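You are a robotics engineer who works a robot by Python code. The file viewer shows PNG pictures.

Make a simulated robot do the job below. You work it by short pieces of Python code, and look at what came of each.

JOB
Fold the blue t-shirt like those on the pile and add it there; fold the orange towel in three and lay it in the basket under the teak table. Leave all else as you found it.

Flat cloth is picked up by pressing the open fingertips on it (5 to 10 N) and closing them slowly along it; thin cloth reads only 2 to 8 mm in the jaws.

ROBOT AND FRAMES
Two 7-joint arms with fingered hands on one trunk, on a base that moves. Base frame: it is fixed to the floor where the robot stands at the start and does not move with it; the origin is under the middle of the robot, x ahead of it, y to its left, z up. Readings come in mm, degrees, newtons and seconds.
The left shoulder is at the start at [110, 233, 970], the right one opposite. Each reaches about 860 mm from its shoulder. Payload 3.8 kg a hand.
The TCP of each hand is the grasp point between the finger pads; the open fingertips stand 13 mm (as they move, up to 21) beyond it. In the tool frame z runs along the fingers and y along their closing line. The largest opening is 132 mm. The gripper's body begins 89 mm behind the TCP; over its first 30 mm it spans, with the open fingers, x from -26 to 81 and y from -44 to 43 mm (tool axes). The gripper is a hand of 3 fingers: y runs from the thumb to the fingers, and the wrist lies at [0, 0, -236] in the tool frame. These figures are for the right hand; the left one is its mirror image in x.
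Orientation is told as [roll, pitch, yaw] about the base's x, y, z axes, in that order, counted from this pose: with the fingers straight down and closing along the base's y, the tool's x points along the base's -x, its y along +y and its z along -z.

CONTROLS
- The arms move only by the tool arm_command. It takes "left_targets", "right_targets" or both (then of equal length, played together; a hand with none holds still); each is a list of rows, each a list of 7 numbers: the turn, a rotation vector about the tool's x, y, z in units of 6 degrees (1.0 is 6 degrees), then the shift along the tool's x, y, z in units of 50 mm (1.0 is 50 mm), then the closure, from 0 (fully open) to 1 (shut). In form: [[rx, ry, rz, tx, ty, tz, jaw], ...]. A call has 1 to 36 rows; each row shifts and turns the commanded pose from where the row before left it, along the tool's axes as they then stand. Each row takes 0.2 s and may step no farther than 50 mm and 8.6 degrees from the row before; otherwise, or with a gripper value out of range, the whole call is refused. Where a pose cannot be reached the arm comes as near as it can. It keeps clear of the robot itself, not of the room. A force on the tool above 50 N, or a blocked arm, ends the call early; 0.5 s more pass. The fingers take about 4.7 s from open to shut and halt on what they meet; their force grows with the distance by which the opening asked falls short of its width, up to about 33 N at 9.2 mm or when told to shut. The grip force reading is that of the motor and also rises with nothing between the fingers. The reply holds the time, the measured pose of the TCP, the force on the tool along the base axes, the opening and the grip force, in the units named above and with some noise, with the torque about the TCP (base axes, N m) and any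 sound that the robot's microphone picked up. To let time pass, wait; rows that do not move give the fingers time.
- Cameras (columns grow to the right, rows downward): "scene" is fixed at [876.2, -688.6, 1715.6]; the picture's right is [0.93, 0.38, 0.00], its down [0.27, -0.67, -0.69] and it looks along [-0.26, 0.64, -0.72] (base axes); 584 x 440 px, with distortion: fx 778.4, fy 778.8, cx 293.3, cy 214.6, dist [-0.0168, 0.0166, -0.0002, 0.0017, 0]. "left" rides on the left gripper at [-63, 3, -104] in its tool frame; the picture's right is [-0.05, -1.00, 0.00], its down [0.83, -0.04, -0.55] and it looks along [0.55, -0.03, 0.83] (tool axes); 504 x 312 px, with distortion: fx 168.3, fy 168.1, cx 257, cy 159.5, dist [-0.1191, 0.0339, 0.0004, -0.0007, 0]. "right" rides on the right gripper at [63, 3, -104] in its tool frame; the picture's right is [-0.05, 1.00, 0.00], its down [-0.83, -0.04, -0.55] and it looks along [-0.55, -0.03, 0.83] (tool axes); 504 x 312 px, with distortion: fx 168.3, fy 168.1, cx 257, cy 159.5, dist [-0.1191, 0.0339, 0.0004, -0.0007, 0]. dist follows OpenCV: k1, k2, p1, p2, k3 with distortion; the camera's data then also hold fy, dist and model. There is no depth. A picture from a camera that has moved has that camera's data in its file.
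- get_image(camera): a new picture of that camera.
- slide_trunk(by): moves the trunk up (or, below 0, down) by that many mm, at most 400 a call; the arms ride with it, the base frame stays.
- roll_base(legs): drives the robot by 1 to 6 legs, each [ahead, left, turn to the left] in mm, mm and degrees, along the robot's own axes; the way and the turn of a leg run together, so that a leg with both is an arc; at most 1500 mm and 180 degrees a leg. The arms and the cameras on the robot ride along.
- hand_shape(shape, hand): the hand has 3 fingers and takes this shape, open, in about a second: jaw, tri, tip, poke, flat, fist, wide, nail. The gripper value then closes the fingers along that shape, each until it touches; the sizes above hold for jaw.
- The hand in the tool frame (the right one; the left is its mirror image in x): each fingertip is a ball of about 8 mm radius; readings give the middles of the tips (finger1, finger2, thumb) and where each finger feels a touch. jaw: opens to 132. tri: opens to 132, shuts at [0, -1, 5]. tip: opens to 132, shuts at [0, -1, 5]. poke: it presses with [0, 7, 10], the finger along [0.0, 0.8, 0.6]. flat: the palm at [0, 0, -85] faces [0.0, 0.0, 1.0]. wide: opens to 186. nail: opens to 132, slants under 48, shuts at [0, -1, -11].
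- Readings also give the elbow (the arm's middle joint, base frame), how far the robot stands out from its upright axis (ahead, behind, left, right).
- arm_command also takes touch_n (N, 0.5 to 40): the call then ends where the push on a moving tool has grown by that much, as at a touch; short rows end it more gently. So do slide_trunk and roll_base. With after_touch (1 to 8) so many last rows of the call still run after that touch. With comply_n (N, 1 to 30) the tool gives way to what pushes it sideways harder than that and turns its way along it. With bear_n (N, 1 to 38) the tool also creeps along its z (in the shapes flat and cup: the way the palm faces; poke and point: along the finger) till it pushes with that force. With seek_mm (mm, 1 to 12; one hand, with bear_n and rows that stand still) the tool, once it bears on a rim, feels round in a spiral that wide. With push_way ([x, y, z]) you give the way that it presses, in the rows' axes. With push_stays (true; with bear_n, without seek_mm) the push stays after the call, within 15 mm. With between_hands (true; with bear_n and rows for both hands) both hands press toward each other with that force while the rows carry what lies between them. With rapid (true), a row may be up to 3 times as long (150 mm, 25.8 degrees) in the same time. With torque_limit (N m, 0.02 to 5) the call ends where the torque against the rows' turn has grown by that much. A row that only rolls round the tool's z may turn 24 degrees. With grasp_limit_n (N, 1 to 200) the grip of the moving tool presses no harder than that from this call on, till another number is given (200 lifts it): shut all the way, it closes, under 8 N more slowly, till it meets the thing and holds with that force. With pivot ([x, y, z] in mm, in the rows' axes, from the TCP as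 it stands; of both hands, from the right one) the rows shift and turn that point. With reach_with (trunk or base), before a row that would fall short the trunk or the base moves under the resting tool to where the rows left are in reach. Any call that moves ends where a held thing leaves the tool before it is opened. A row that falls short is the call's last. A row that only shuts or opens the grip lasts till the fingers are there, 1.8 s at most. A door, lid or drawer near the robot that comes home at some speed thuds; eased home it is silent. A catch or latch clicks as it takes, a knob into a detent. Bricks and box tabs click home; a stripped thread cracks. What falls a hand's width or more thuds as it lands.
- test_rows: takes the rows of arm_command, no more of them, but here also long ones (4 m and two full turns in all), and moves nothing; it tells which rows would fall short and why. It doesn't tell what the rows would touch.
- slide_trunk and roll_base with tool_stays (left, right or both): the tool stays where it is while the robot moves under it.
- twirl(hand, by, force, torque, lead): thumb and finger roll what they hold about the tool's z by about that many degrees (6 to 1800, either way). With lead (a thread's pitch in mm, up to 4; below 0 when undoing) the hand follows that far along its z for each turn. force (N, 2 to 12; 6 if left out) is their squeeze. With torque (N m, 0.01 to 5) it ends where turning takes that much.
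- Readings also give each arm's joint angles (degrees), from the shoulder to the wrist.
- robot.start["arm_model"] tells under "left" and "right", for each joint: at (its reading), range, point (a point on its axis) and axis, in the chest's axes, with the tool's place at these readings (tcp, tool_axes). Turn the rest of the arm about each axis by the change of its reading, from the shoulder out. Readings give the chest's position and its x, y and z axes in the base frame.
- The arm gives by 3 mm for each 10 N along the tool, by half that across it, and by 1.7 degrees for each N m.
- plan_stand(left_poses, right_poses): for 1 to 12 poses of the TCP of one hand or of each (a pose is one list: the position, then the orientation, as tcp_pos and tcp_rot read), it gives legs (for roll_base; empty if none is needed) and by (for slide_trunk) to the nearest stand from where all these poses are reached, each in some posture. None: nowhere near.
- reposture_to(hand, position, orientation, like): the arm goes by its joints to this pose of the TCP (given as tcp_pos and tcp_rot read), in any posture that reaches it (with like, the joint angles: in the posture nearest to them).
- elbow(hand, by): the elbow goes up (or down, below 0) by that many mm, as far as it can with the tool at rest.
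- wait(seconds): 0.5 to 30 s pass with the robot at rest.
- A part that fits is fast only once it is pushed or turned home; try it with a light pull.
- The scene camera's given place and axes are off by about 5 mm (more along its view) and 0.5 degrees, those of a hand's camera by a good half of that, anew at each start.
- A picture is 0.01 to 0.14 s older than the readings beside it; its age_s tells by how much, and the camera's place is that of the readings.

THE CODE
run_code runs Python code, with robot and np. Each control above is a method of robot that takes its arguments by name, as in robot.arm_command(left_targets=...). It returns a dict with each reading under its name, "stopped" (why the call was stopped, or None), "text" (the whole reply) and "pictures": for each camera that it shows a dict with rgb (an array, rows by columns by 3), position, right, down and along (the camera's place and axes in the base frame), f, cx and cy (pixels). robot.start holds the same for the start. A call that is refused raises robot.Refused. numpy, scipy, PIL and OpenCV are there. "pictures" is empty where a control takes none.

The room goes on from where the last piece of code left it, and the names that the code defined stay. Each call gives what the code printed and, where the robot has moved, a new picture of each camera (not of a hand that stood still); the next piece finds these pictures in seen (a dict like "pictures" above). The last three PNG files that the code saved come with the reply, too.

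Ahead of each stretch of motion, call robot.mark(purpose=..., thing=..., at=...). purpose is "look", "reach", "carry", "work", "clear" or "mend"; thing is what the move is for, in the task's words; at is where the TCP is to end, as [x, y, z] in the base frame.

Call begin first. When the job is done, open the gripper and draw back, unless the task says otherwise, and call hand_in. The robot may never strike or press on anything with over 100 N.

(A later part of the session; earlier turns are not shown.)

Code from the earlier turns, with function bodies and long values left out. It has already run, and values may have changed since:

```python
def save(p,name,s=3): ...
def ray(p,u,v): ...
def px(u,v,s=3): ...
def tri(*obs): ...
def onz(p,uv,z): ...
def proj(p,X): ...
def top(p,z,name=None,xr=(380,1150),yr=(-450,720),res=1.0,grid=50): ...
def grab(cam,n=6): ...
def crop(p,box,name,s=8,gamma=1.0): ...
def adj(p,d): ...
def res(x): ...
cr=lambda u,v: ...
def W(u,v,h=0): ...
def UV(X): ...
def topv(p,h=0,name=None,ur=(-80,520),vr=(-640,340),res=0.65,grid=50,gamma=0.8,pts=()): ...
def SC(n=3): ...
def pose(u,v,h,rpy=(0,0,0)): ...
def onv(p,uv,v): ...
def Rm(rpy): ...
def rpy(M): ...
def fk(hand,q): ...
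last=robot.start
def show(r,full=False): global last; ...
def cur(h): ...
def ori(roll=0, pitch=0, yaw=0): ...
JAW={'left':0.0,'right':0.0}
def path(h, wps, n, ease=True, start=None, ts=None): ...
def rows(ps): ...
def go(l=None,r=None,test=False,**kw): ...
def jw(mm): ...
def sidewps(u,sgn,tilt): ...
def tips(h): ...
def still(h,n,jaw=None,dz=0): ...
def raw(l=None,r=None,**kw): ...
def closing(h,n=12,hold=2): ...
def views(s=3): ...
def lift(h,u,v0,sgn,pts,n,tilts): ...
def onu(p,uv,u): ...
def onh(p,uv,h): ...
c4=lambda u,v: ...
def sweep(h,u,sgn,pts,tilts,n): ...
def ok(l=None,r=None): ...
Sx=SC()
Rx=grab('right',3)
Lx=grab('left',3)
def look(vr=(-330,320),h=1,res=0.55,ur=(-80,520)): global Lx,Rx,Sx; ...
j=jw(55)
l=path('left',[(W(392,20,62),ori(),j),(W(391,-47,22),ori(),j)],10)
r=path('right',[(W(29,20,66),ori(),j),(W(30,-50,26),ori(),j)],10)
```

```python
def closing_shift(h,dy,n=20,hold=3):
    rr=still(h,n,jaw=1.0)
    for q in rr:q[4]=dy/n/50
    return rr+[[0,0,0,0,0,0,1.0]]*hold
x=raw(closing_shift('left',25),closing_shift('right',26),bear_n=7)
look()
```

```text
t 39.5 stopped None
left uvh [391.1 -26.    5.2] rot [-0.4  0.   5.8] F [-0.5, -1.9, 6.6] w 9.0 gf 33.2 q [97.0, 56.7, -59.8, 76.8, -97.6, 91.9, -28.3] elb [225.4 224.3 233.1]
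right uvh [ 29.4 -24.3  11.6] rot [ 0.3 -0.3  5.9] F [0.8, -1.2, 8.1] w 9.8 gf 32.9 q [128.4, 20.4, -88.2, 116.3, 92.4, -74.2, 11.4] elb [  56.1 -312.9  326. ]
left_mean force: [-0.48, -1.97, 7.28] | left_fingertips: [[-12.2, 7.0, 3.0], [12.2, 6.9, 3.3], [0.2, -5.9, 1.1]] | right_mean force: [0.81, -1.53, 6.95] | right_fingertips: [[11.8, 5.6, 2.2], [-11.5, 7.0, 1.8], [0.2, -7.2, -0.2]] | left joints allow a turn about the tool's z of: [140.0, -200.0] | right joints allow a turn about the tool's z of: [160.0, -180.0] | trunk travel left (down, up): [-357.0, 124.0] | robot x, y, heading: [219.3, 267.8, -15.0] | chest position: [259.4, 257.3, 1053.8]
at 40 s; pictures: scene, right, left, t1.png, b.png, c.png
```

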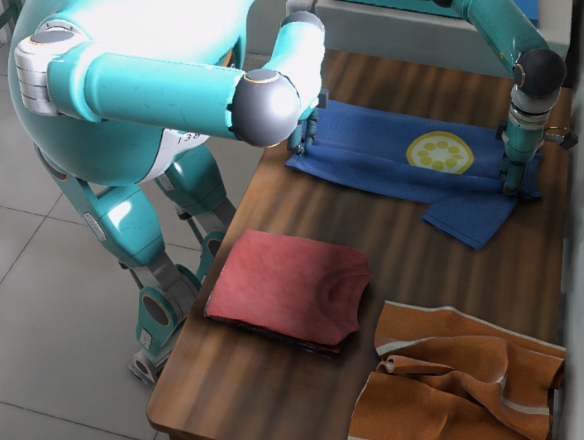

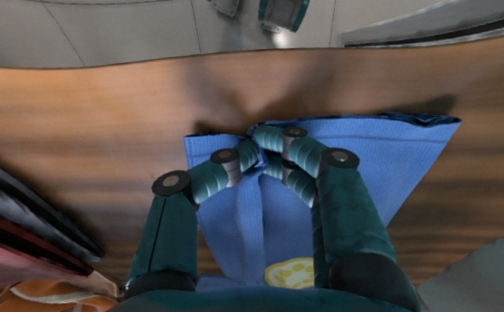

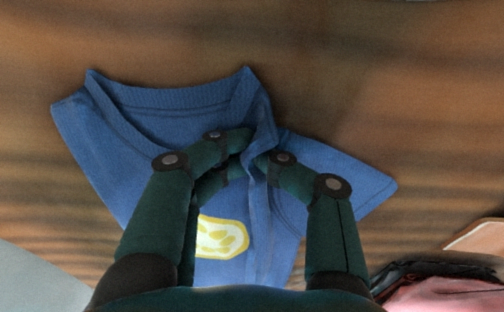

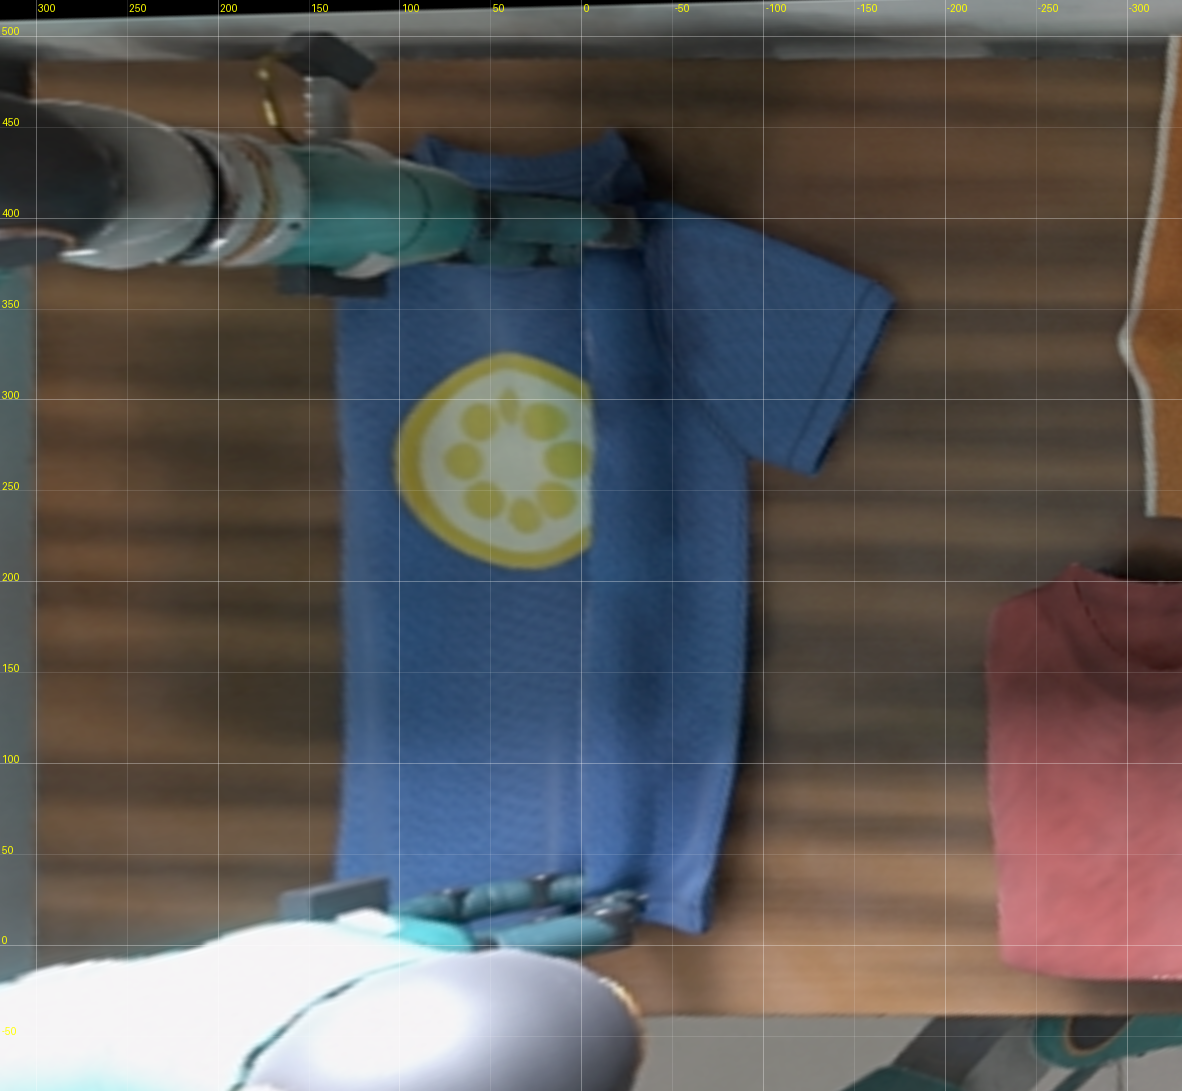

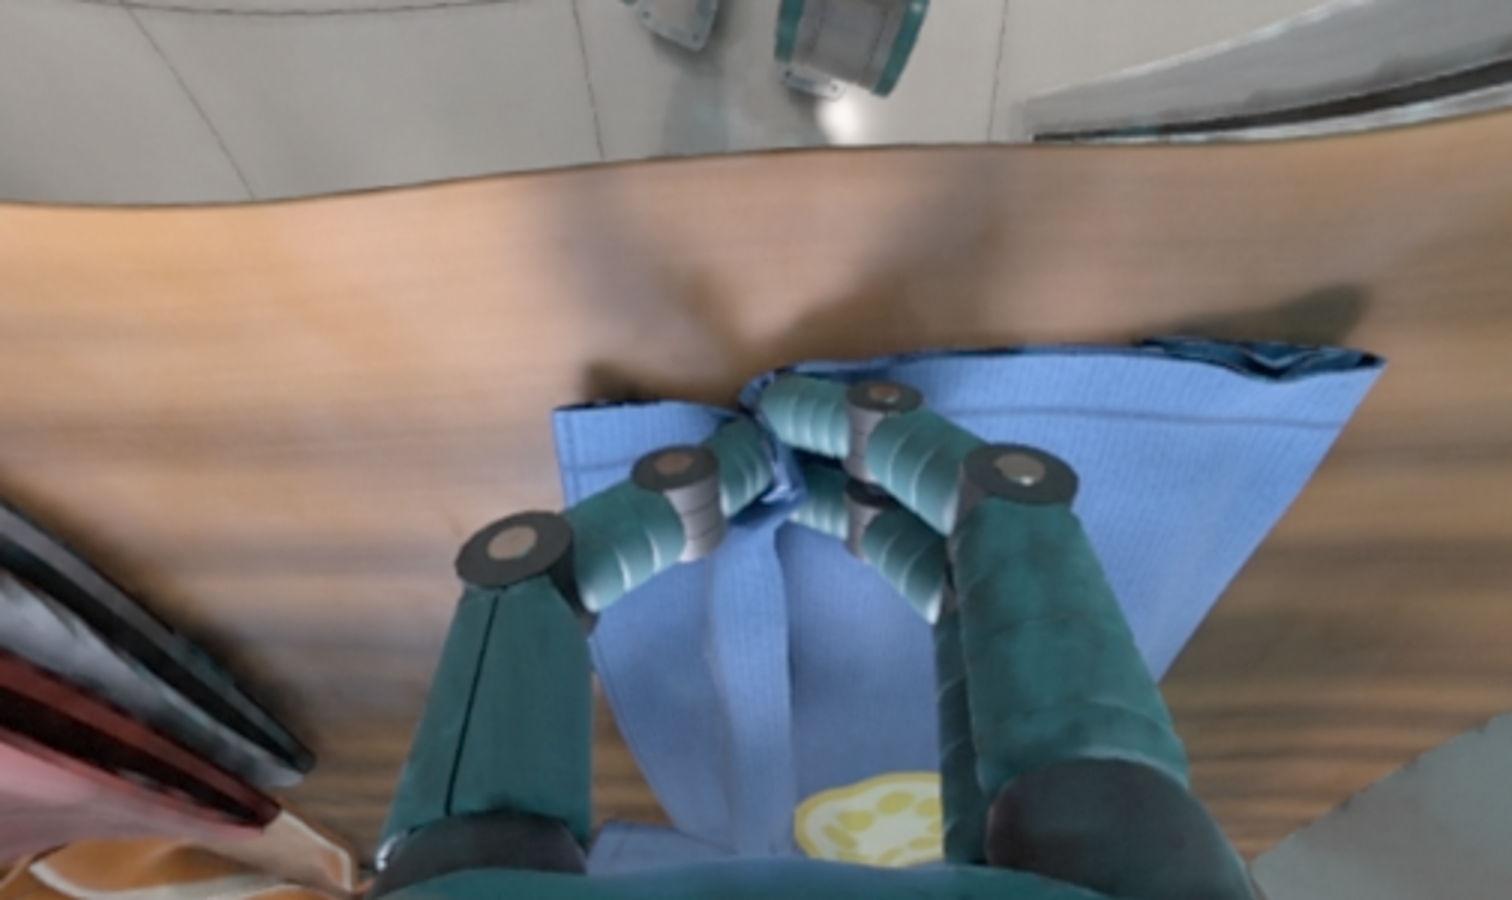

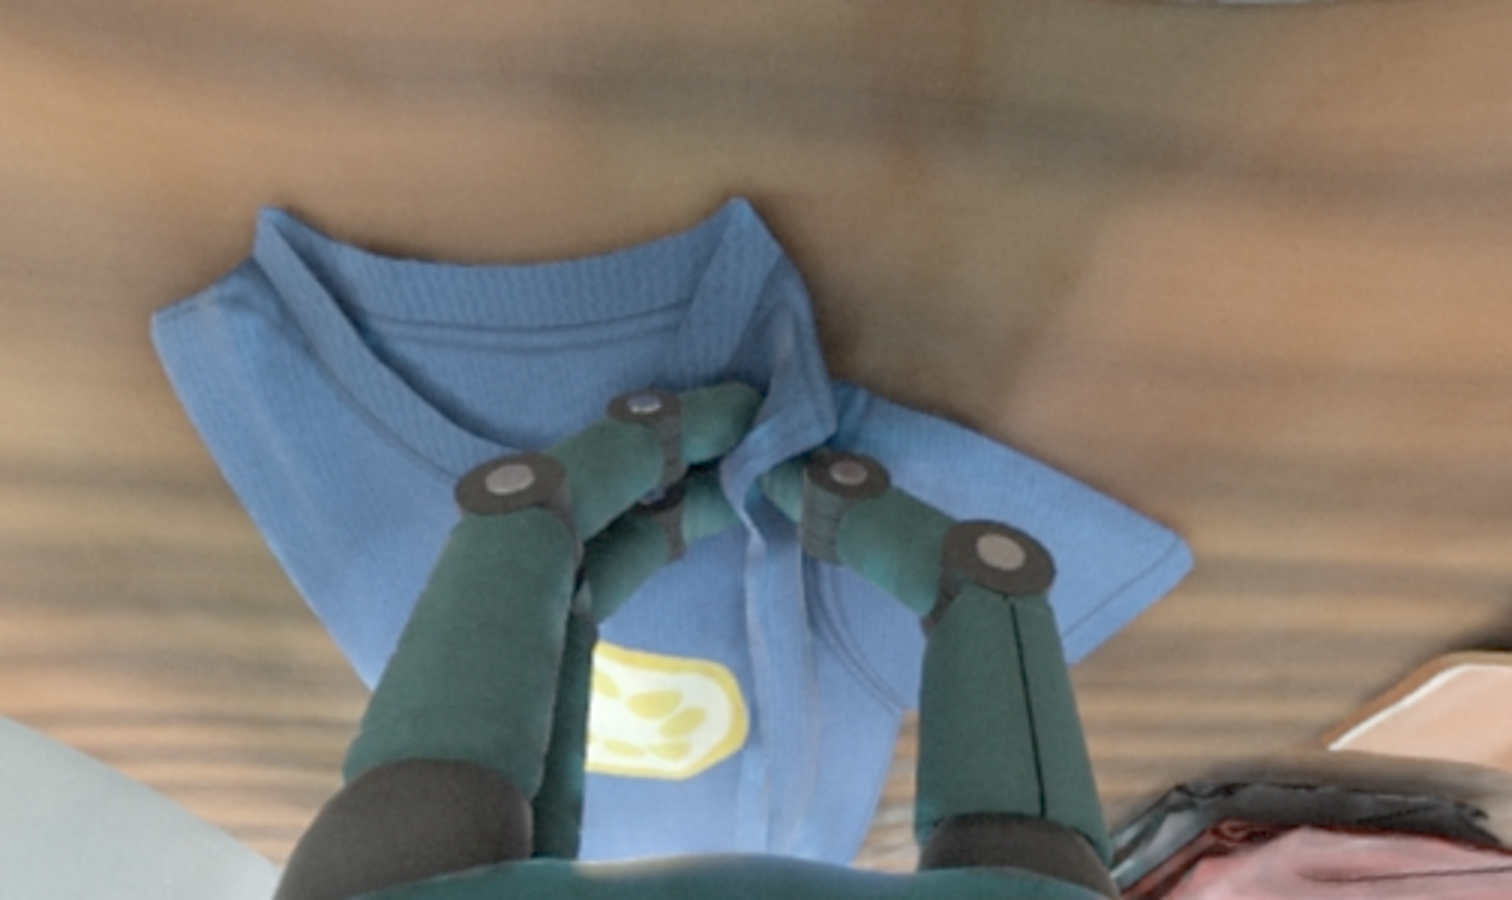

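```python
robot.mark(purpose='work',thing='blue t-shirt',at=list(W(394,120,166)))
pts=[(12,36),(68,98),(145,172)];tl=[2,9,18]
l=lift('left',394,-25,-1,pts,15,tl);r=lift('right',29,-25,-1,pts,15,tl)
if ok(l,r):x=go(l,r)
look()
crop(Sx,(230,0,584,290),'t1.png',4,0.6)
```

```text
t 44.0 stopped None
left uvh [393.9 121.5 163.2] rot [18.3  0.1  6.2] F [0.0, -0.4, 0.0] w 8.3 gf 32.8 q [124.3, 73.1, -85.3, 79.9, -85.8, 107.6, -36.4] elb [202.4 274.  366.1]
right uvh [ 29.7 121.  169.2] rot [17.8  0.2  5.9] F [0.3, 0.3, -0.5] w 8.6 gf 33.0 q [138.1, 12.0, -68.5, 100.6, 104.3, -73.4, 9.0] elb [  47.5 -250.   380.9]
left_fingertips: [[-12.2, 7.0, 3.0], [12.2, 6.9, 3.3], [0.5, -5.4, -1.1]] | right_fingertips: [[12.0, 7.2, 3.1], [-12.1, 6.9, 3.1], [0.3, -6.0, 0.0]] | left joints allow a turn about the tool's z of: [130.0, -210.0] | right joints allow a turn about the tool's z of: [30.0, -180.0] | trunk travel left (down, up): [-357.0, 124.0] | robot x, y, heading: [219.2, 267.8, -15.0] | chest position: [259.0, 257.6, 1056.7]
at 45 s; pictures: scene, right, left, b.png, c.png, t1.png
```

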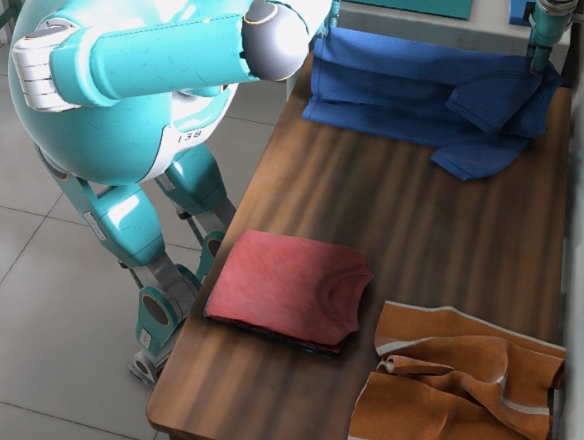

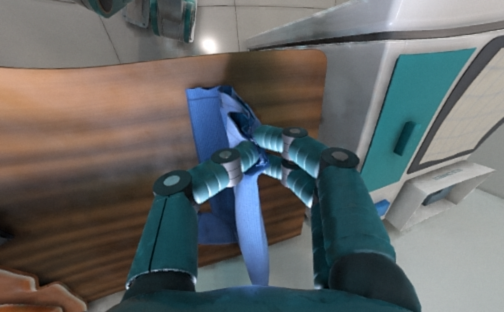

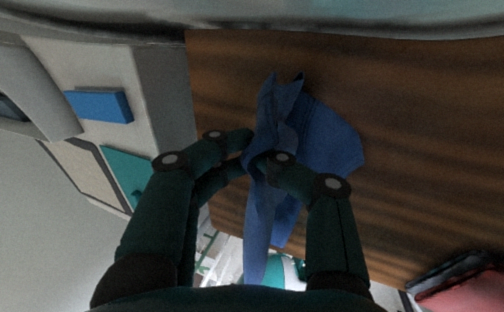

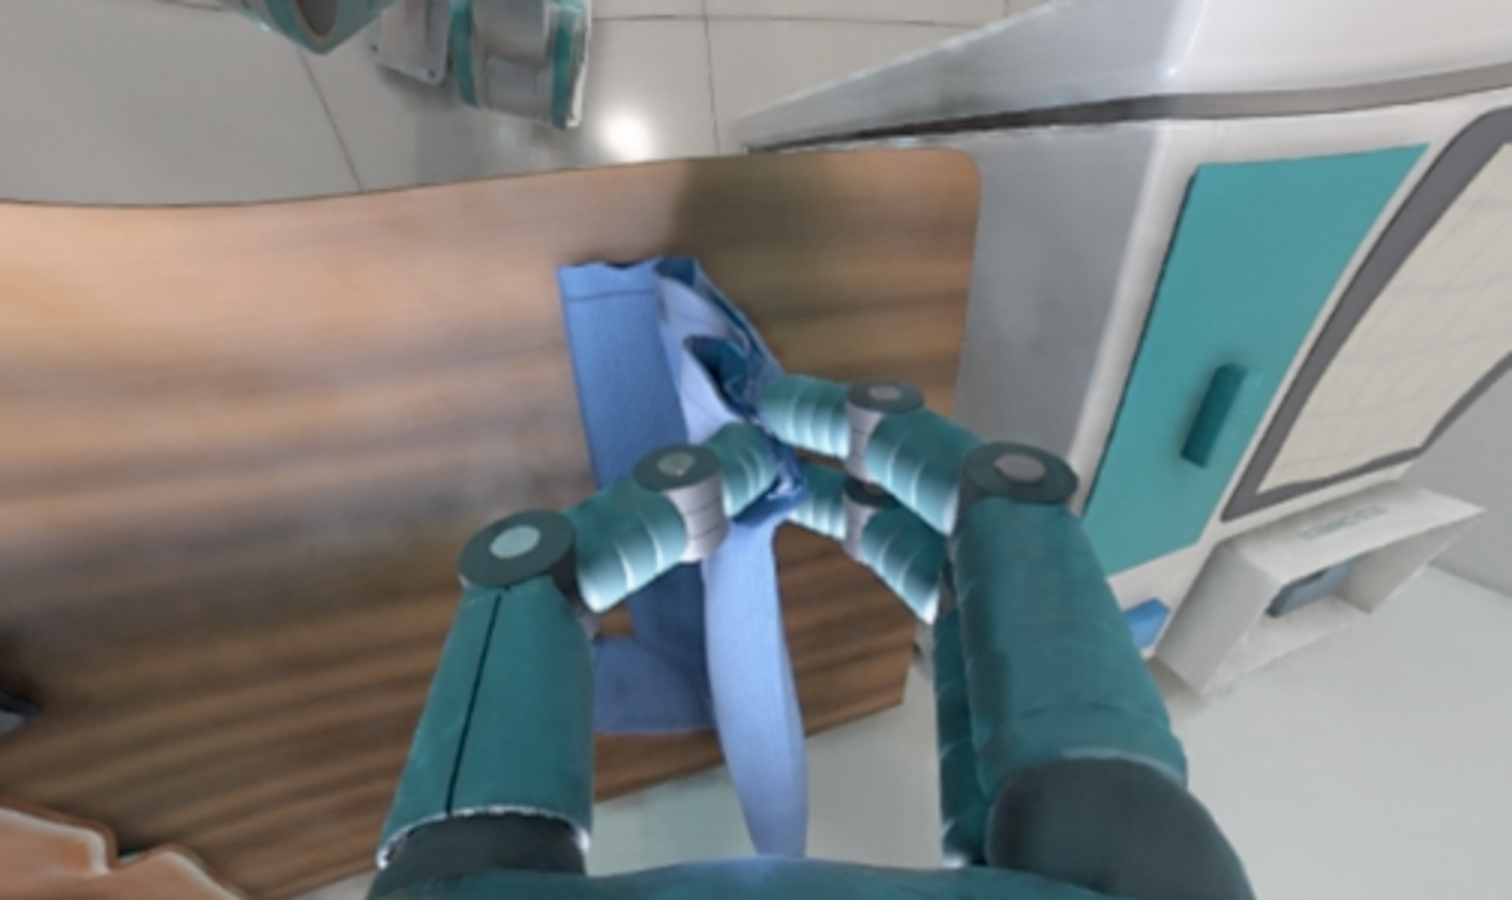

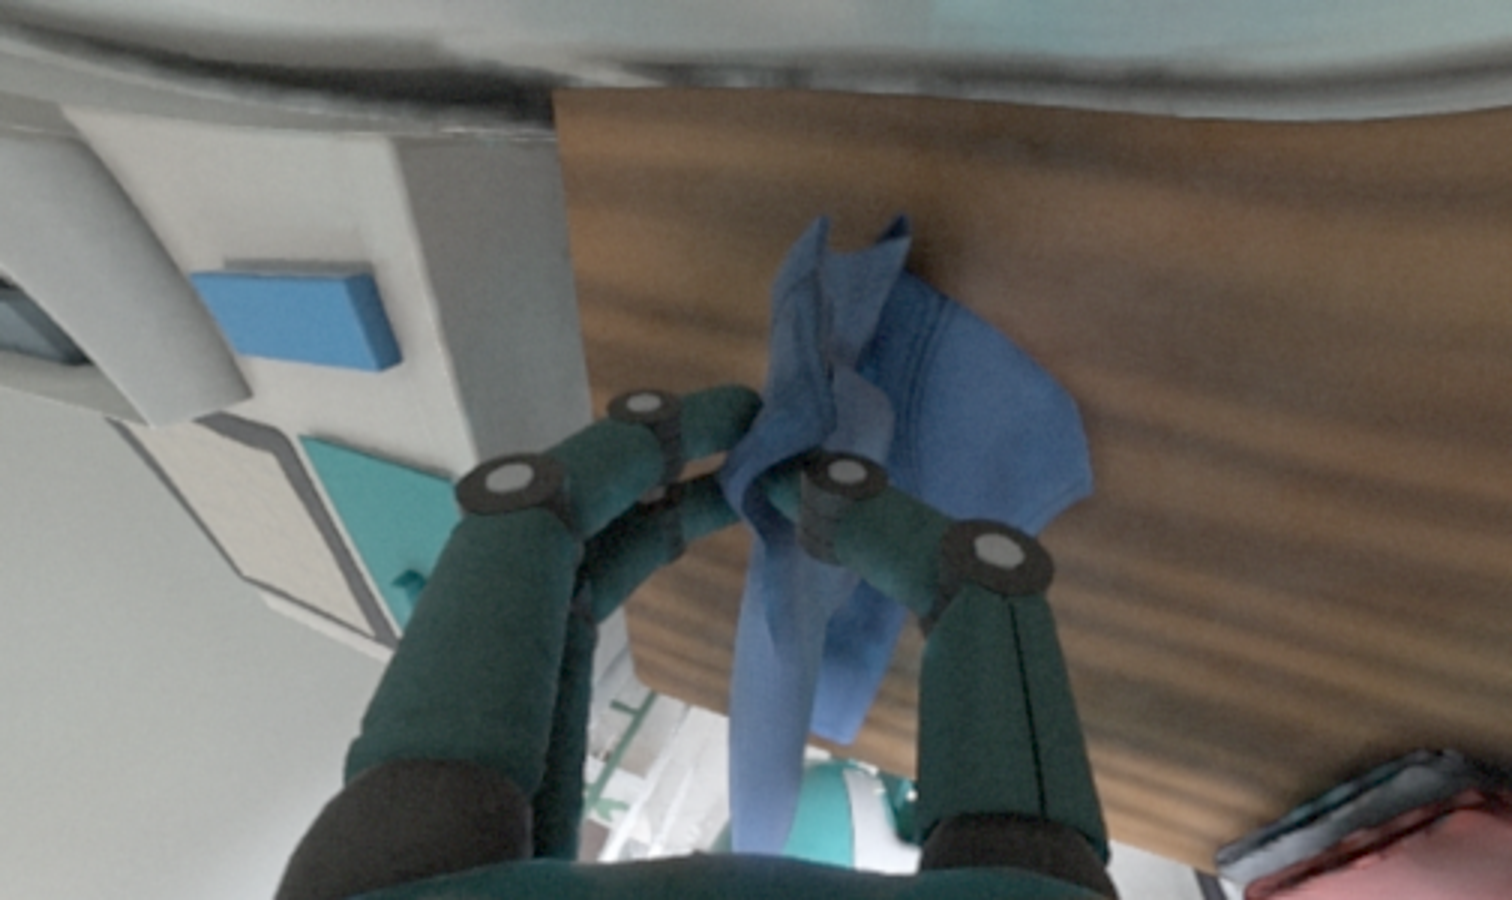

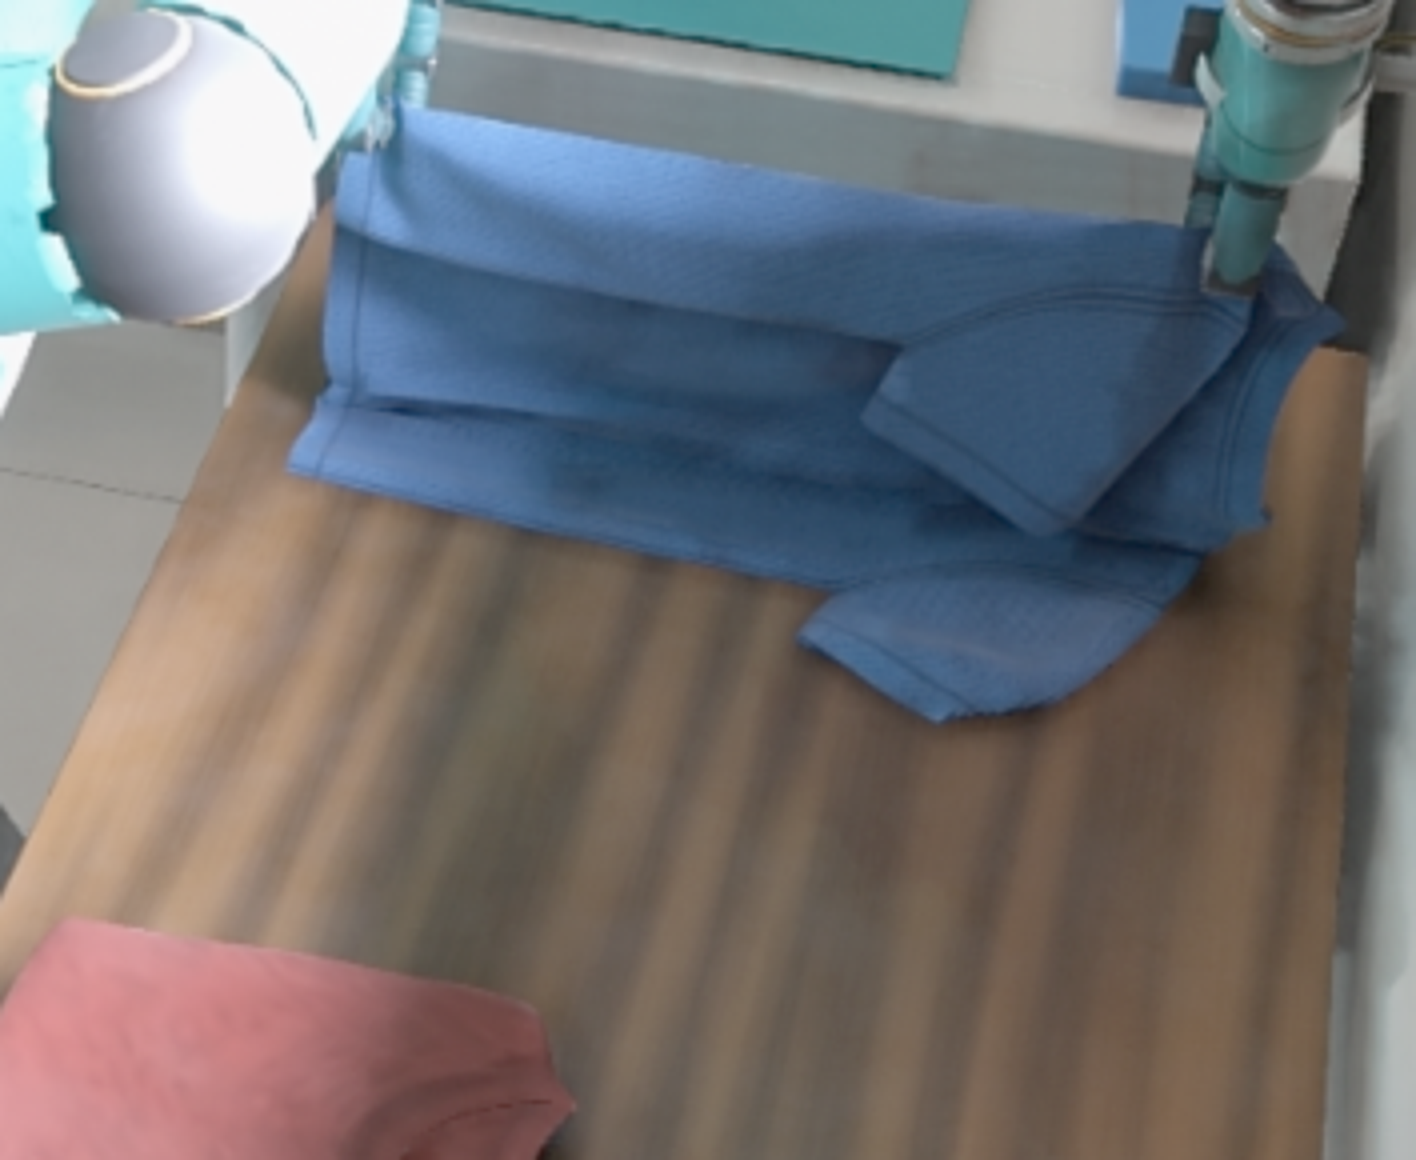

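```python
robot.mark(purpose='work',thing='blue t-shirt',at=list(W(394,-36,16)))
pts=[(95,163),(72,150),(48,128),(28,100),(14,77),(-2,62),(-18,46),(-30,31),(-36,23)]
tl=[19,20,21,22,23,24,25,25,25]
l=sweep('left',394,-1,pts,tl,22);r=sweep('right',29,-1,pts,tl,22)
if ok(l,r):x=go(l,r)
look()
```

```text
t 49.6 stopped None
left uvh [393.7 -36.6  16.2] rot [24.9 -0.2  5.8] F [-0.6, -0.3, 0.7] w 8.3 gf 32.8 q [116.7, 40.1, -92.5, 55.9, -89.5, 99.2, -29.1] elb [224.9 103.8 288.8]
right uvh [ 29.3 -36.3  22.9] rot [24.8  0.2  5.8] F [0.8, 0.4, 0.0] w 8.5 gf 33.2 q [112.3, 39.2, -81.1, 128.7, 83.0, -59.8, 3.7] elb [  16.4 -432.3  269.1]
left_fingertips: [[-12.2, 7.0, 3.0], [12.2, 6.9, 3.3], [0.5, -5.4, -1.1]] | right_fingertips: [[12.0, 7.2, 3.1], [-12.1, 6.9, 3.1], [0.3, -6.0, 0.0]] | left joints allow a turn about the tool's z of: [140.0, -200.0] | right joints allow a turn about the tool's z of: [170.0, -170.0] | trunk travel left (down, up): [-357.0, 124.0] | robot x, y, heading: [219.3, 267.7, -15.0] | chest position: [259.6, 257.8, 1055.9]
at 50 s; pictures: scene, right, left, t1.png, b.png, c.png
```

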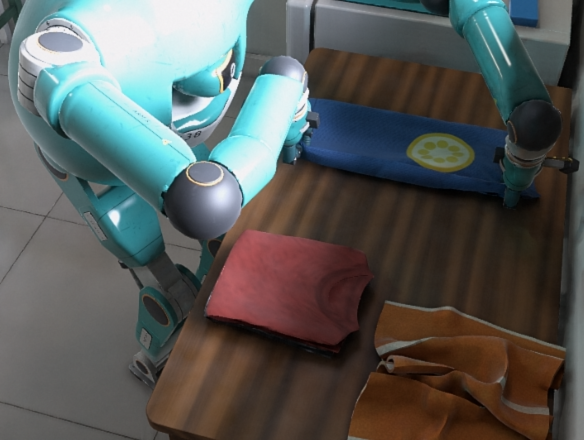

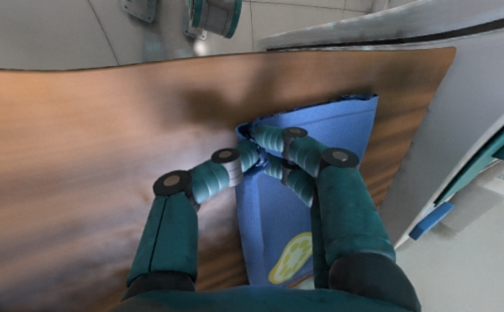

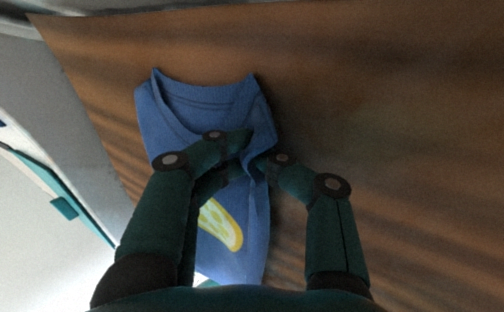

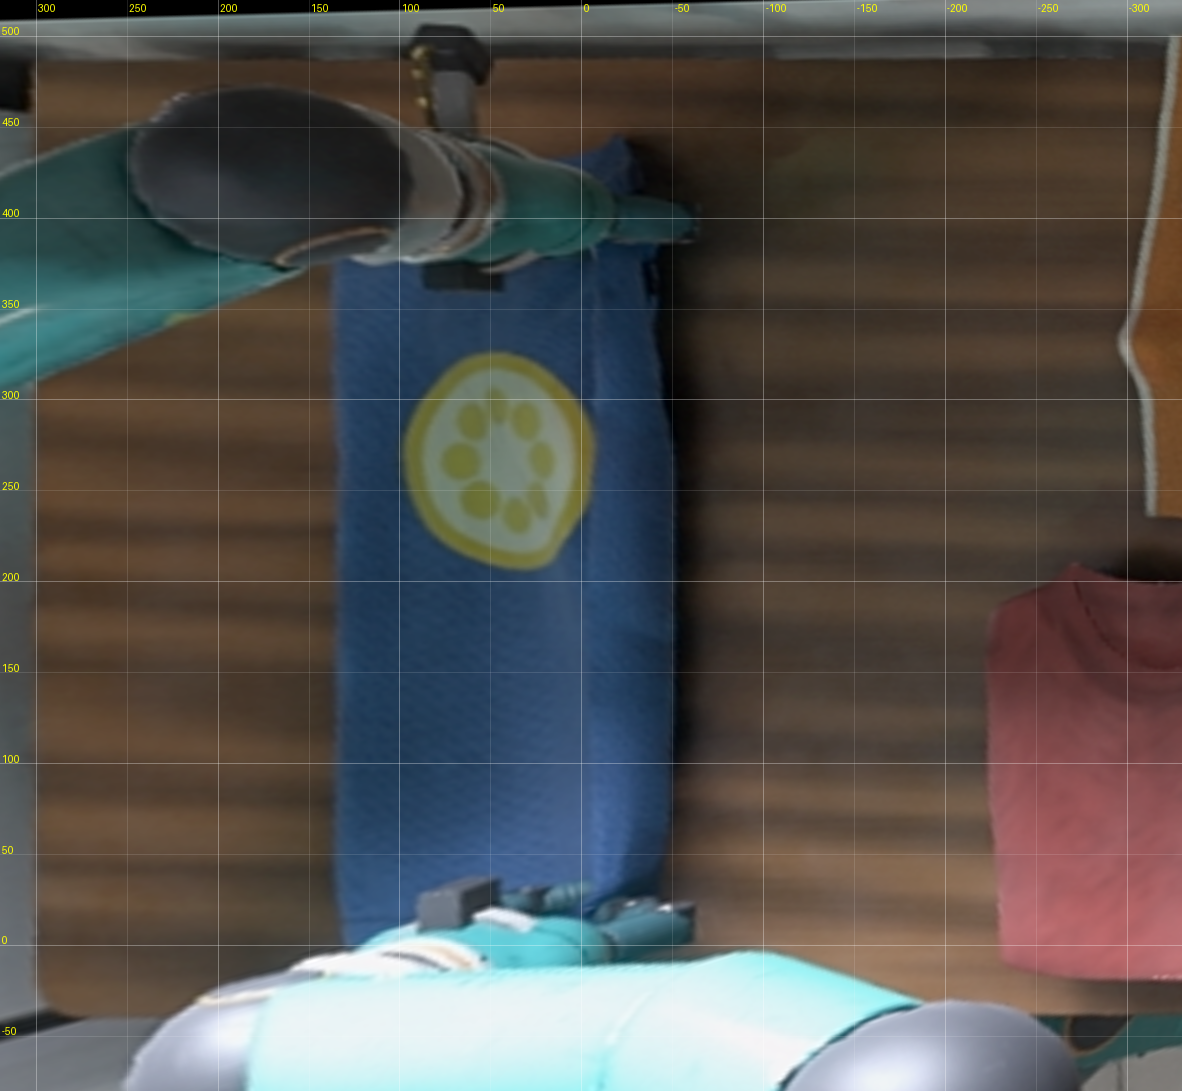

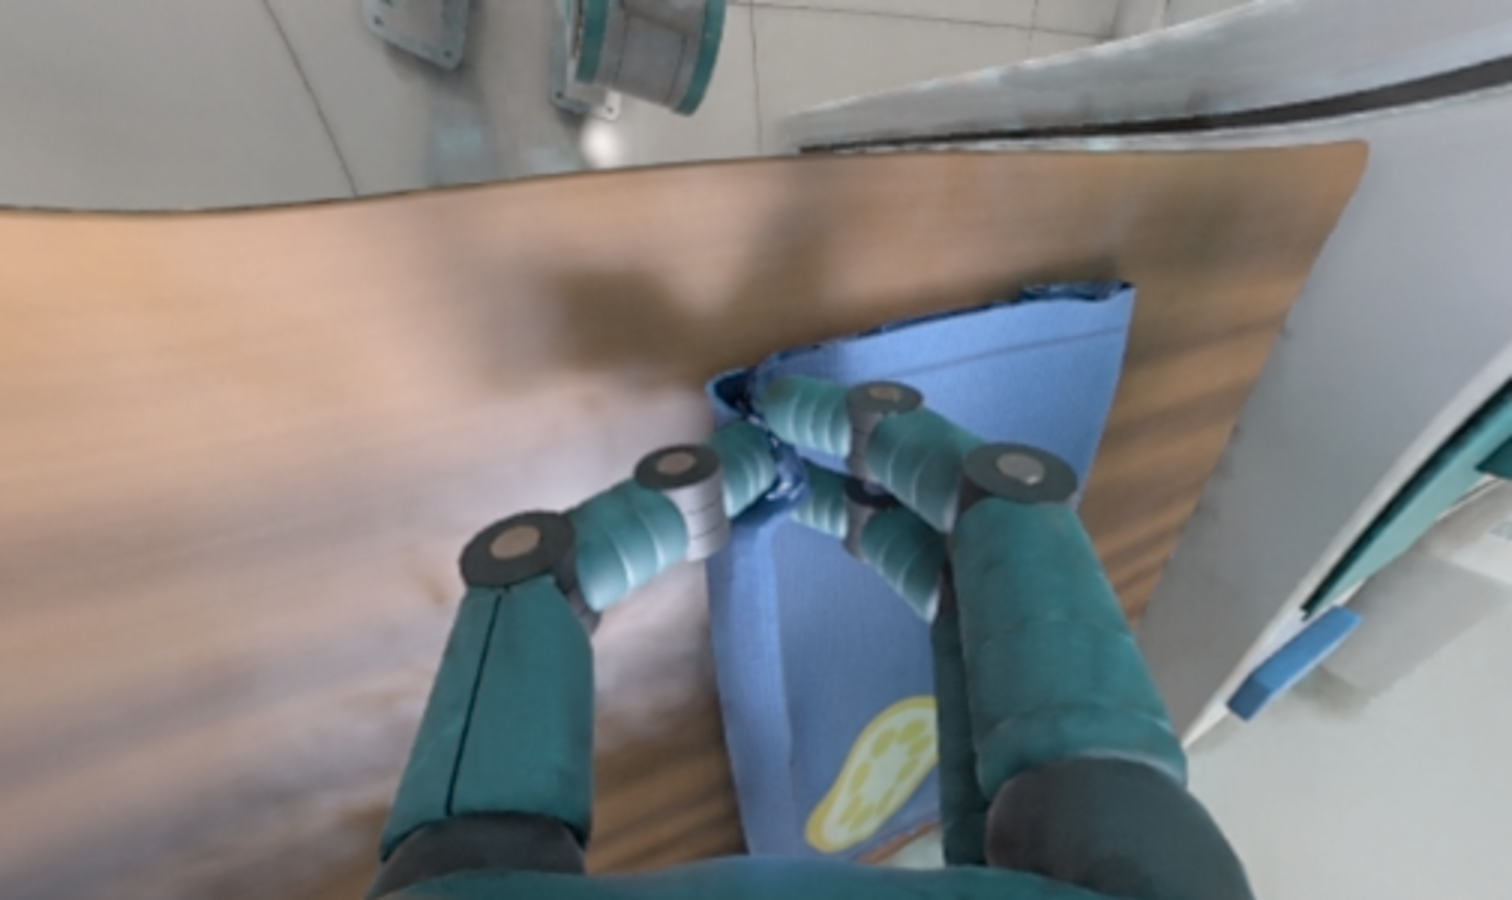

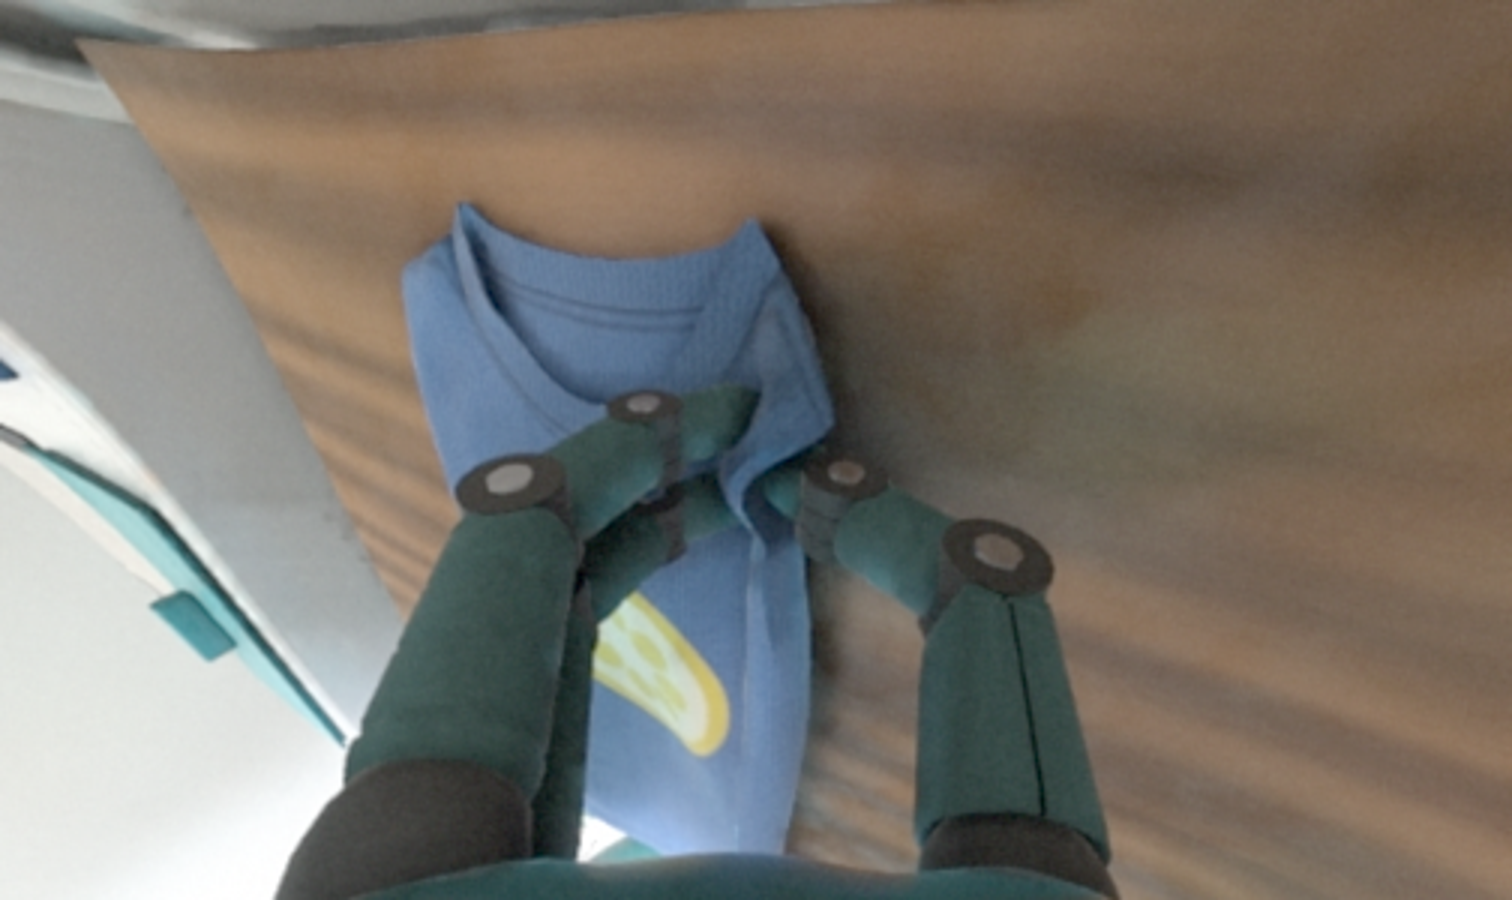

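```python
print(last['clock'], UV(last['left_tcp_pos']), UV(last['right_tcp_pos']), JAW)
assert abs(last['clock']-49.6)<0.2 and JAW['left']==1
robot.mark(purpose='clear',thing='blue t-shirt',at=list(W(394,-60,62)))
j=jw(55)
l=path('left',[(W(394,-45,21),ori(roll=23),jw(25)),(W(394,-62,28),ori(roll=17),j),(W(394,-62,64),ori(roll=8),j)],14,ease=False,ts=[0,6,11,14])
r=path('right',[(W(29,-45,27),ori(roll=23),jw(25)),(W(29,-62,34),ori(roll=17),j),(W(29,-62,70),ori(roll=8),j)],14,ease=False,ts=[0,6,11,14])
if ok(l,r):x=go(l,r)
look()
```

```text
49.6 [393.7 -36.6  16.2] [ 29.3 -36.3  22.9] {'left': np.float64(1.0), 'right': np.float64(1.0)}
t 52.9 stopped None
left uvh [394.1 -62.1  64. ] rot [8.  0.3 5.8] F [0.3, -0.1, 0.1] w 54.6 gf 0.0 q [118.9, 49.6, -86.1, 64.8, -82.8, 92.1, -28.3] elb [228.8 152.7 318.9]
right uvh [ 28.4 -61.4  69.4] rot [8.3 0.  6. ] F [0.0, 0.1, -0.2] w 54.2 gf 0.1 q [125.8, 35.0, -79.8, 125.6, 96.3, -73.8, 6.2] elb [  30.7 -391.8  340.9]
left_fingertips: [[-11.6, 35.4, 4.7], [12.6, 35.3, 5.3], [-0.3, -35.6, 4.0]] | right_fingertips: [[12.1, 35.0, 5.0], [-12.6, 35.5, 6.2], [-0.4, -37.3, 4.2]] | left joints allow a turn about the tool's z of: [140.0, -200.0] | right joints allow a turn about the tool's z of: [190.0, -170.0] | trunk travel left (down, up): [-357.0, 124.0] | robot x, y, heading: [219.3, 267.8, -15.0] | chest position: [259.4, 257.8, 1057.0]
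at 53 s; pictures: scene, right, left, t1.png, b.png, c.png
```

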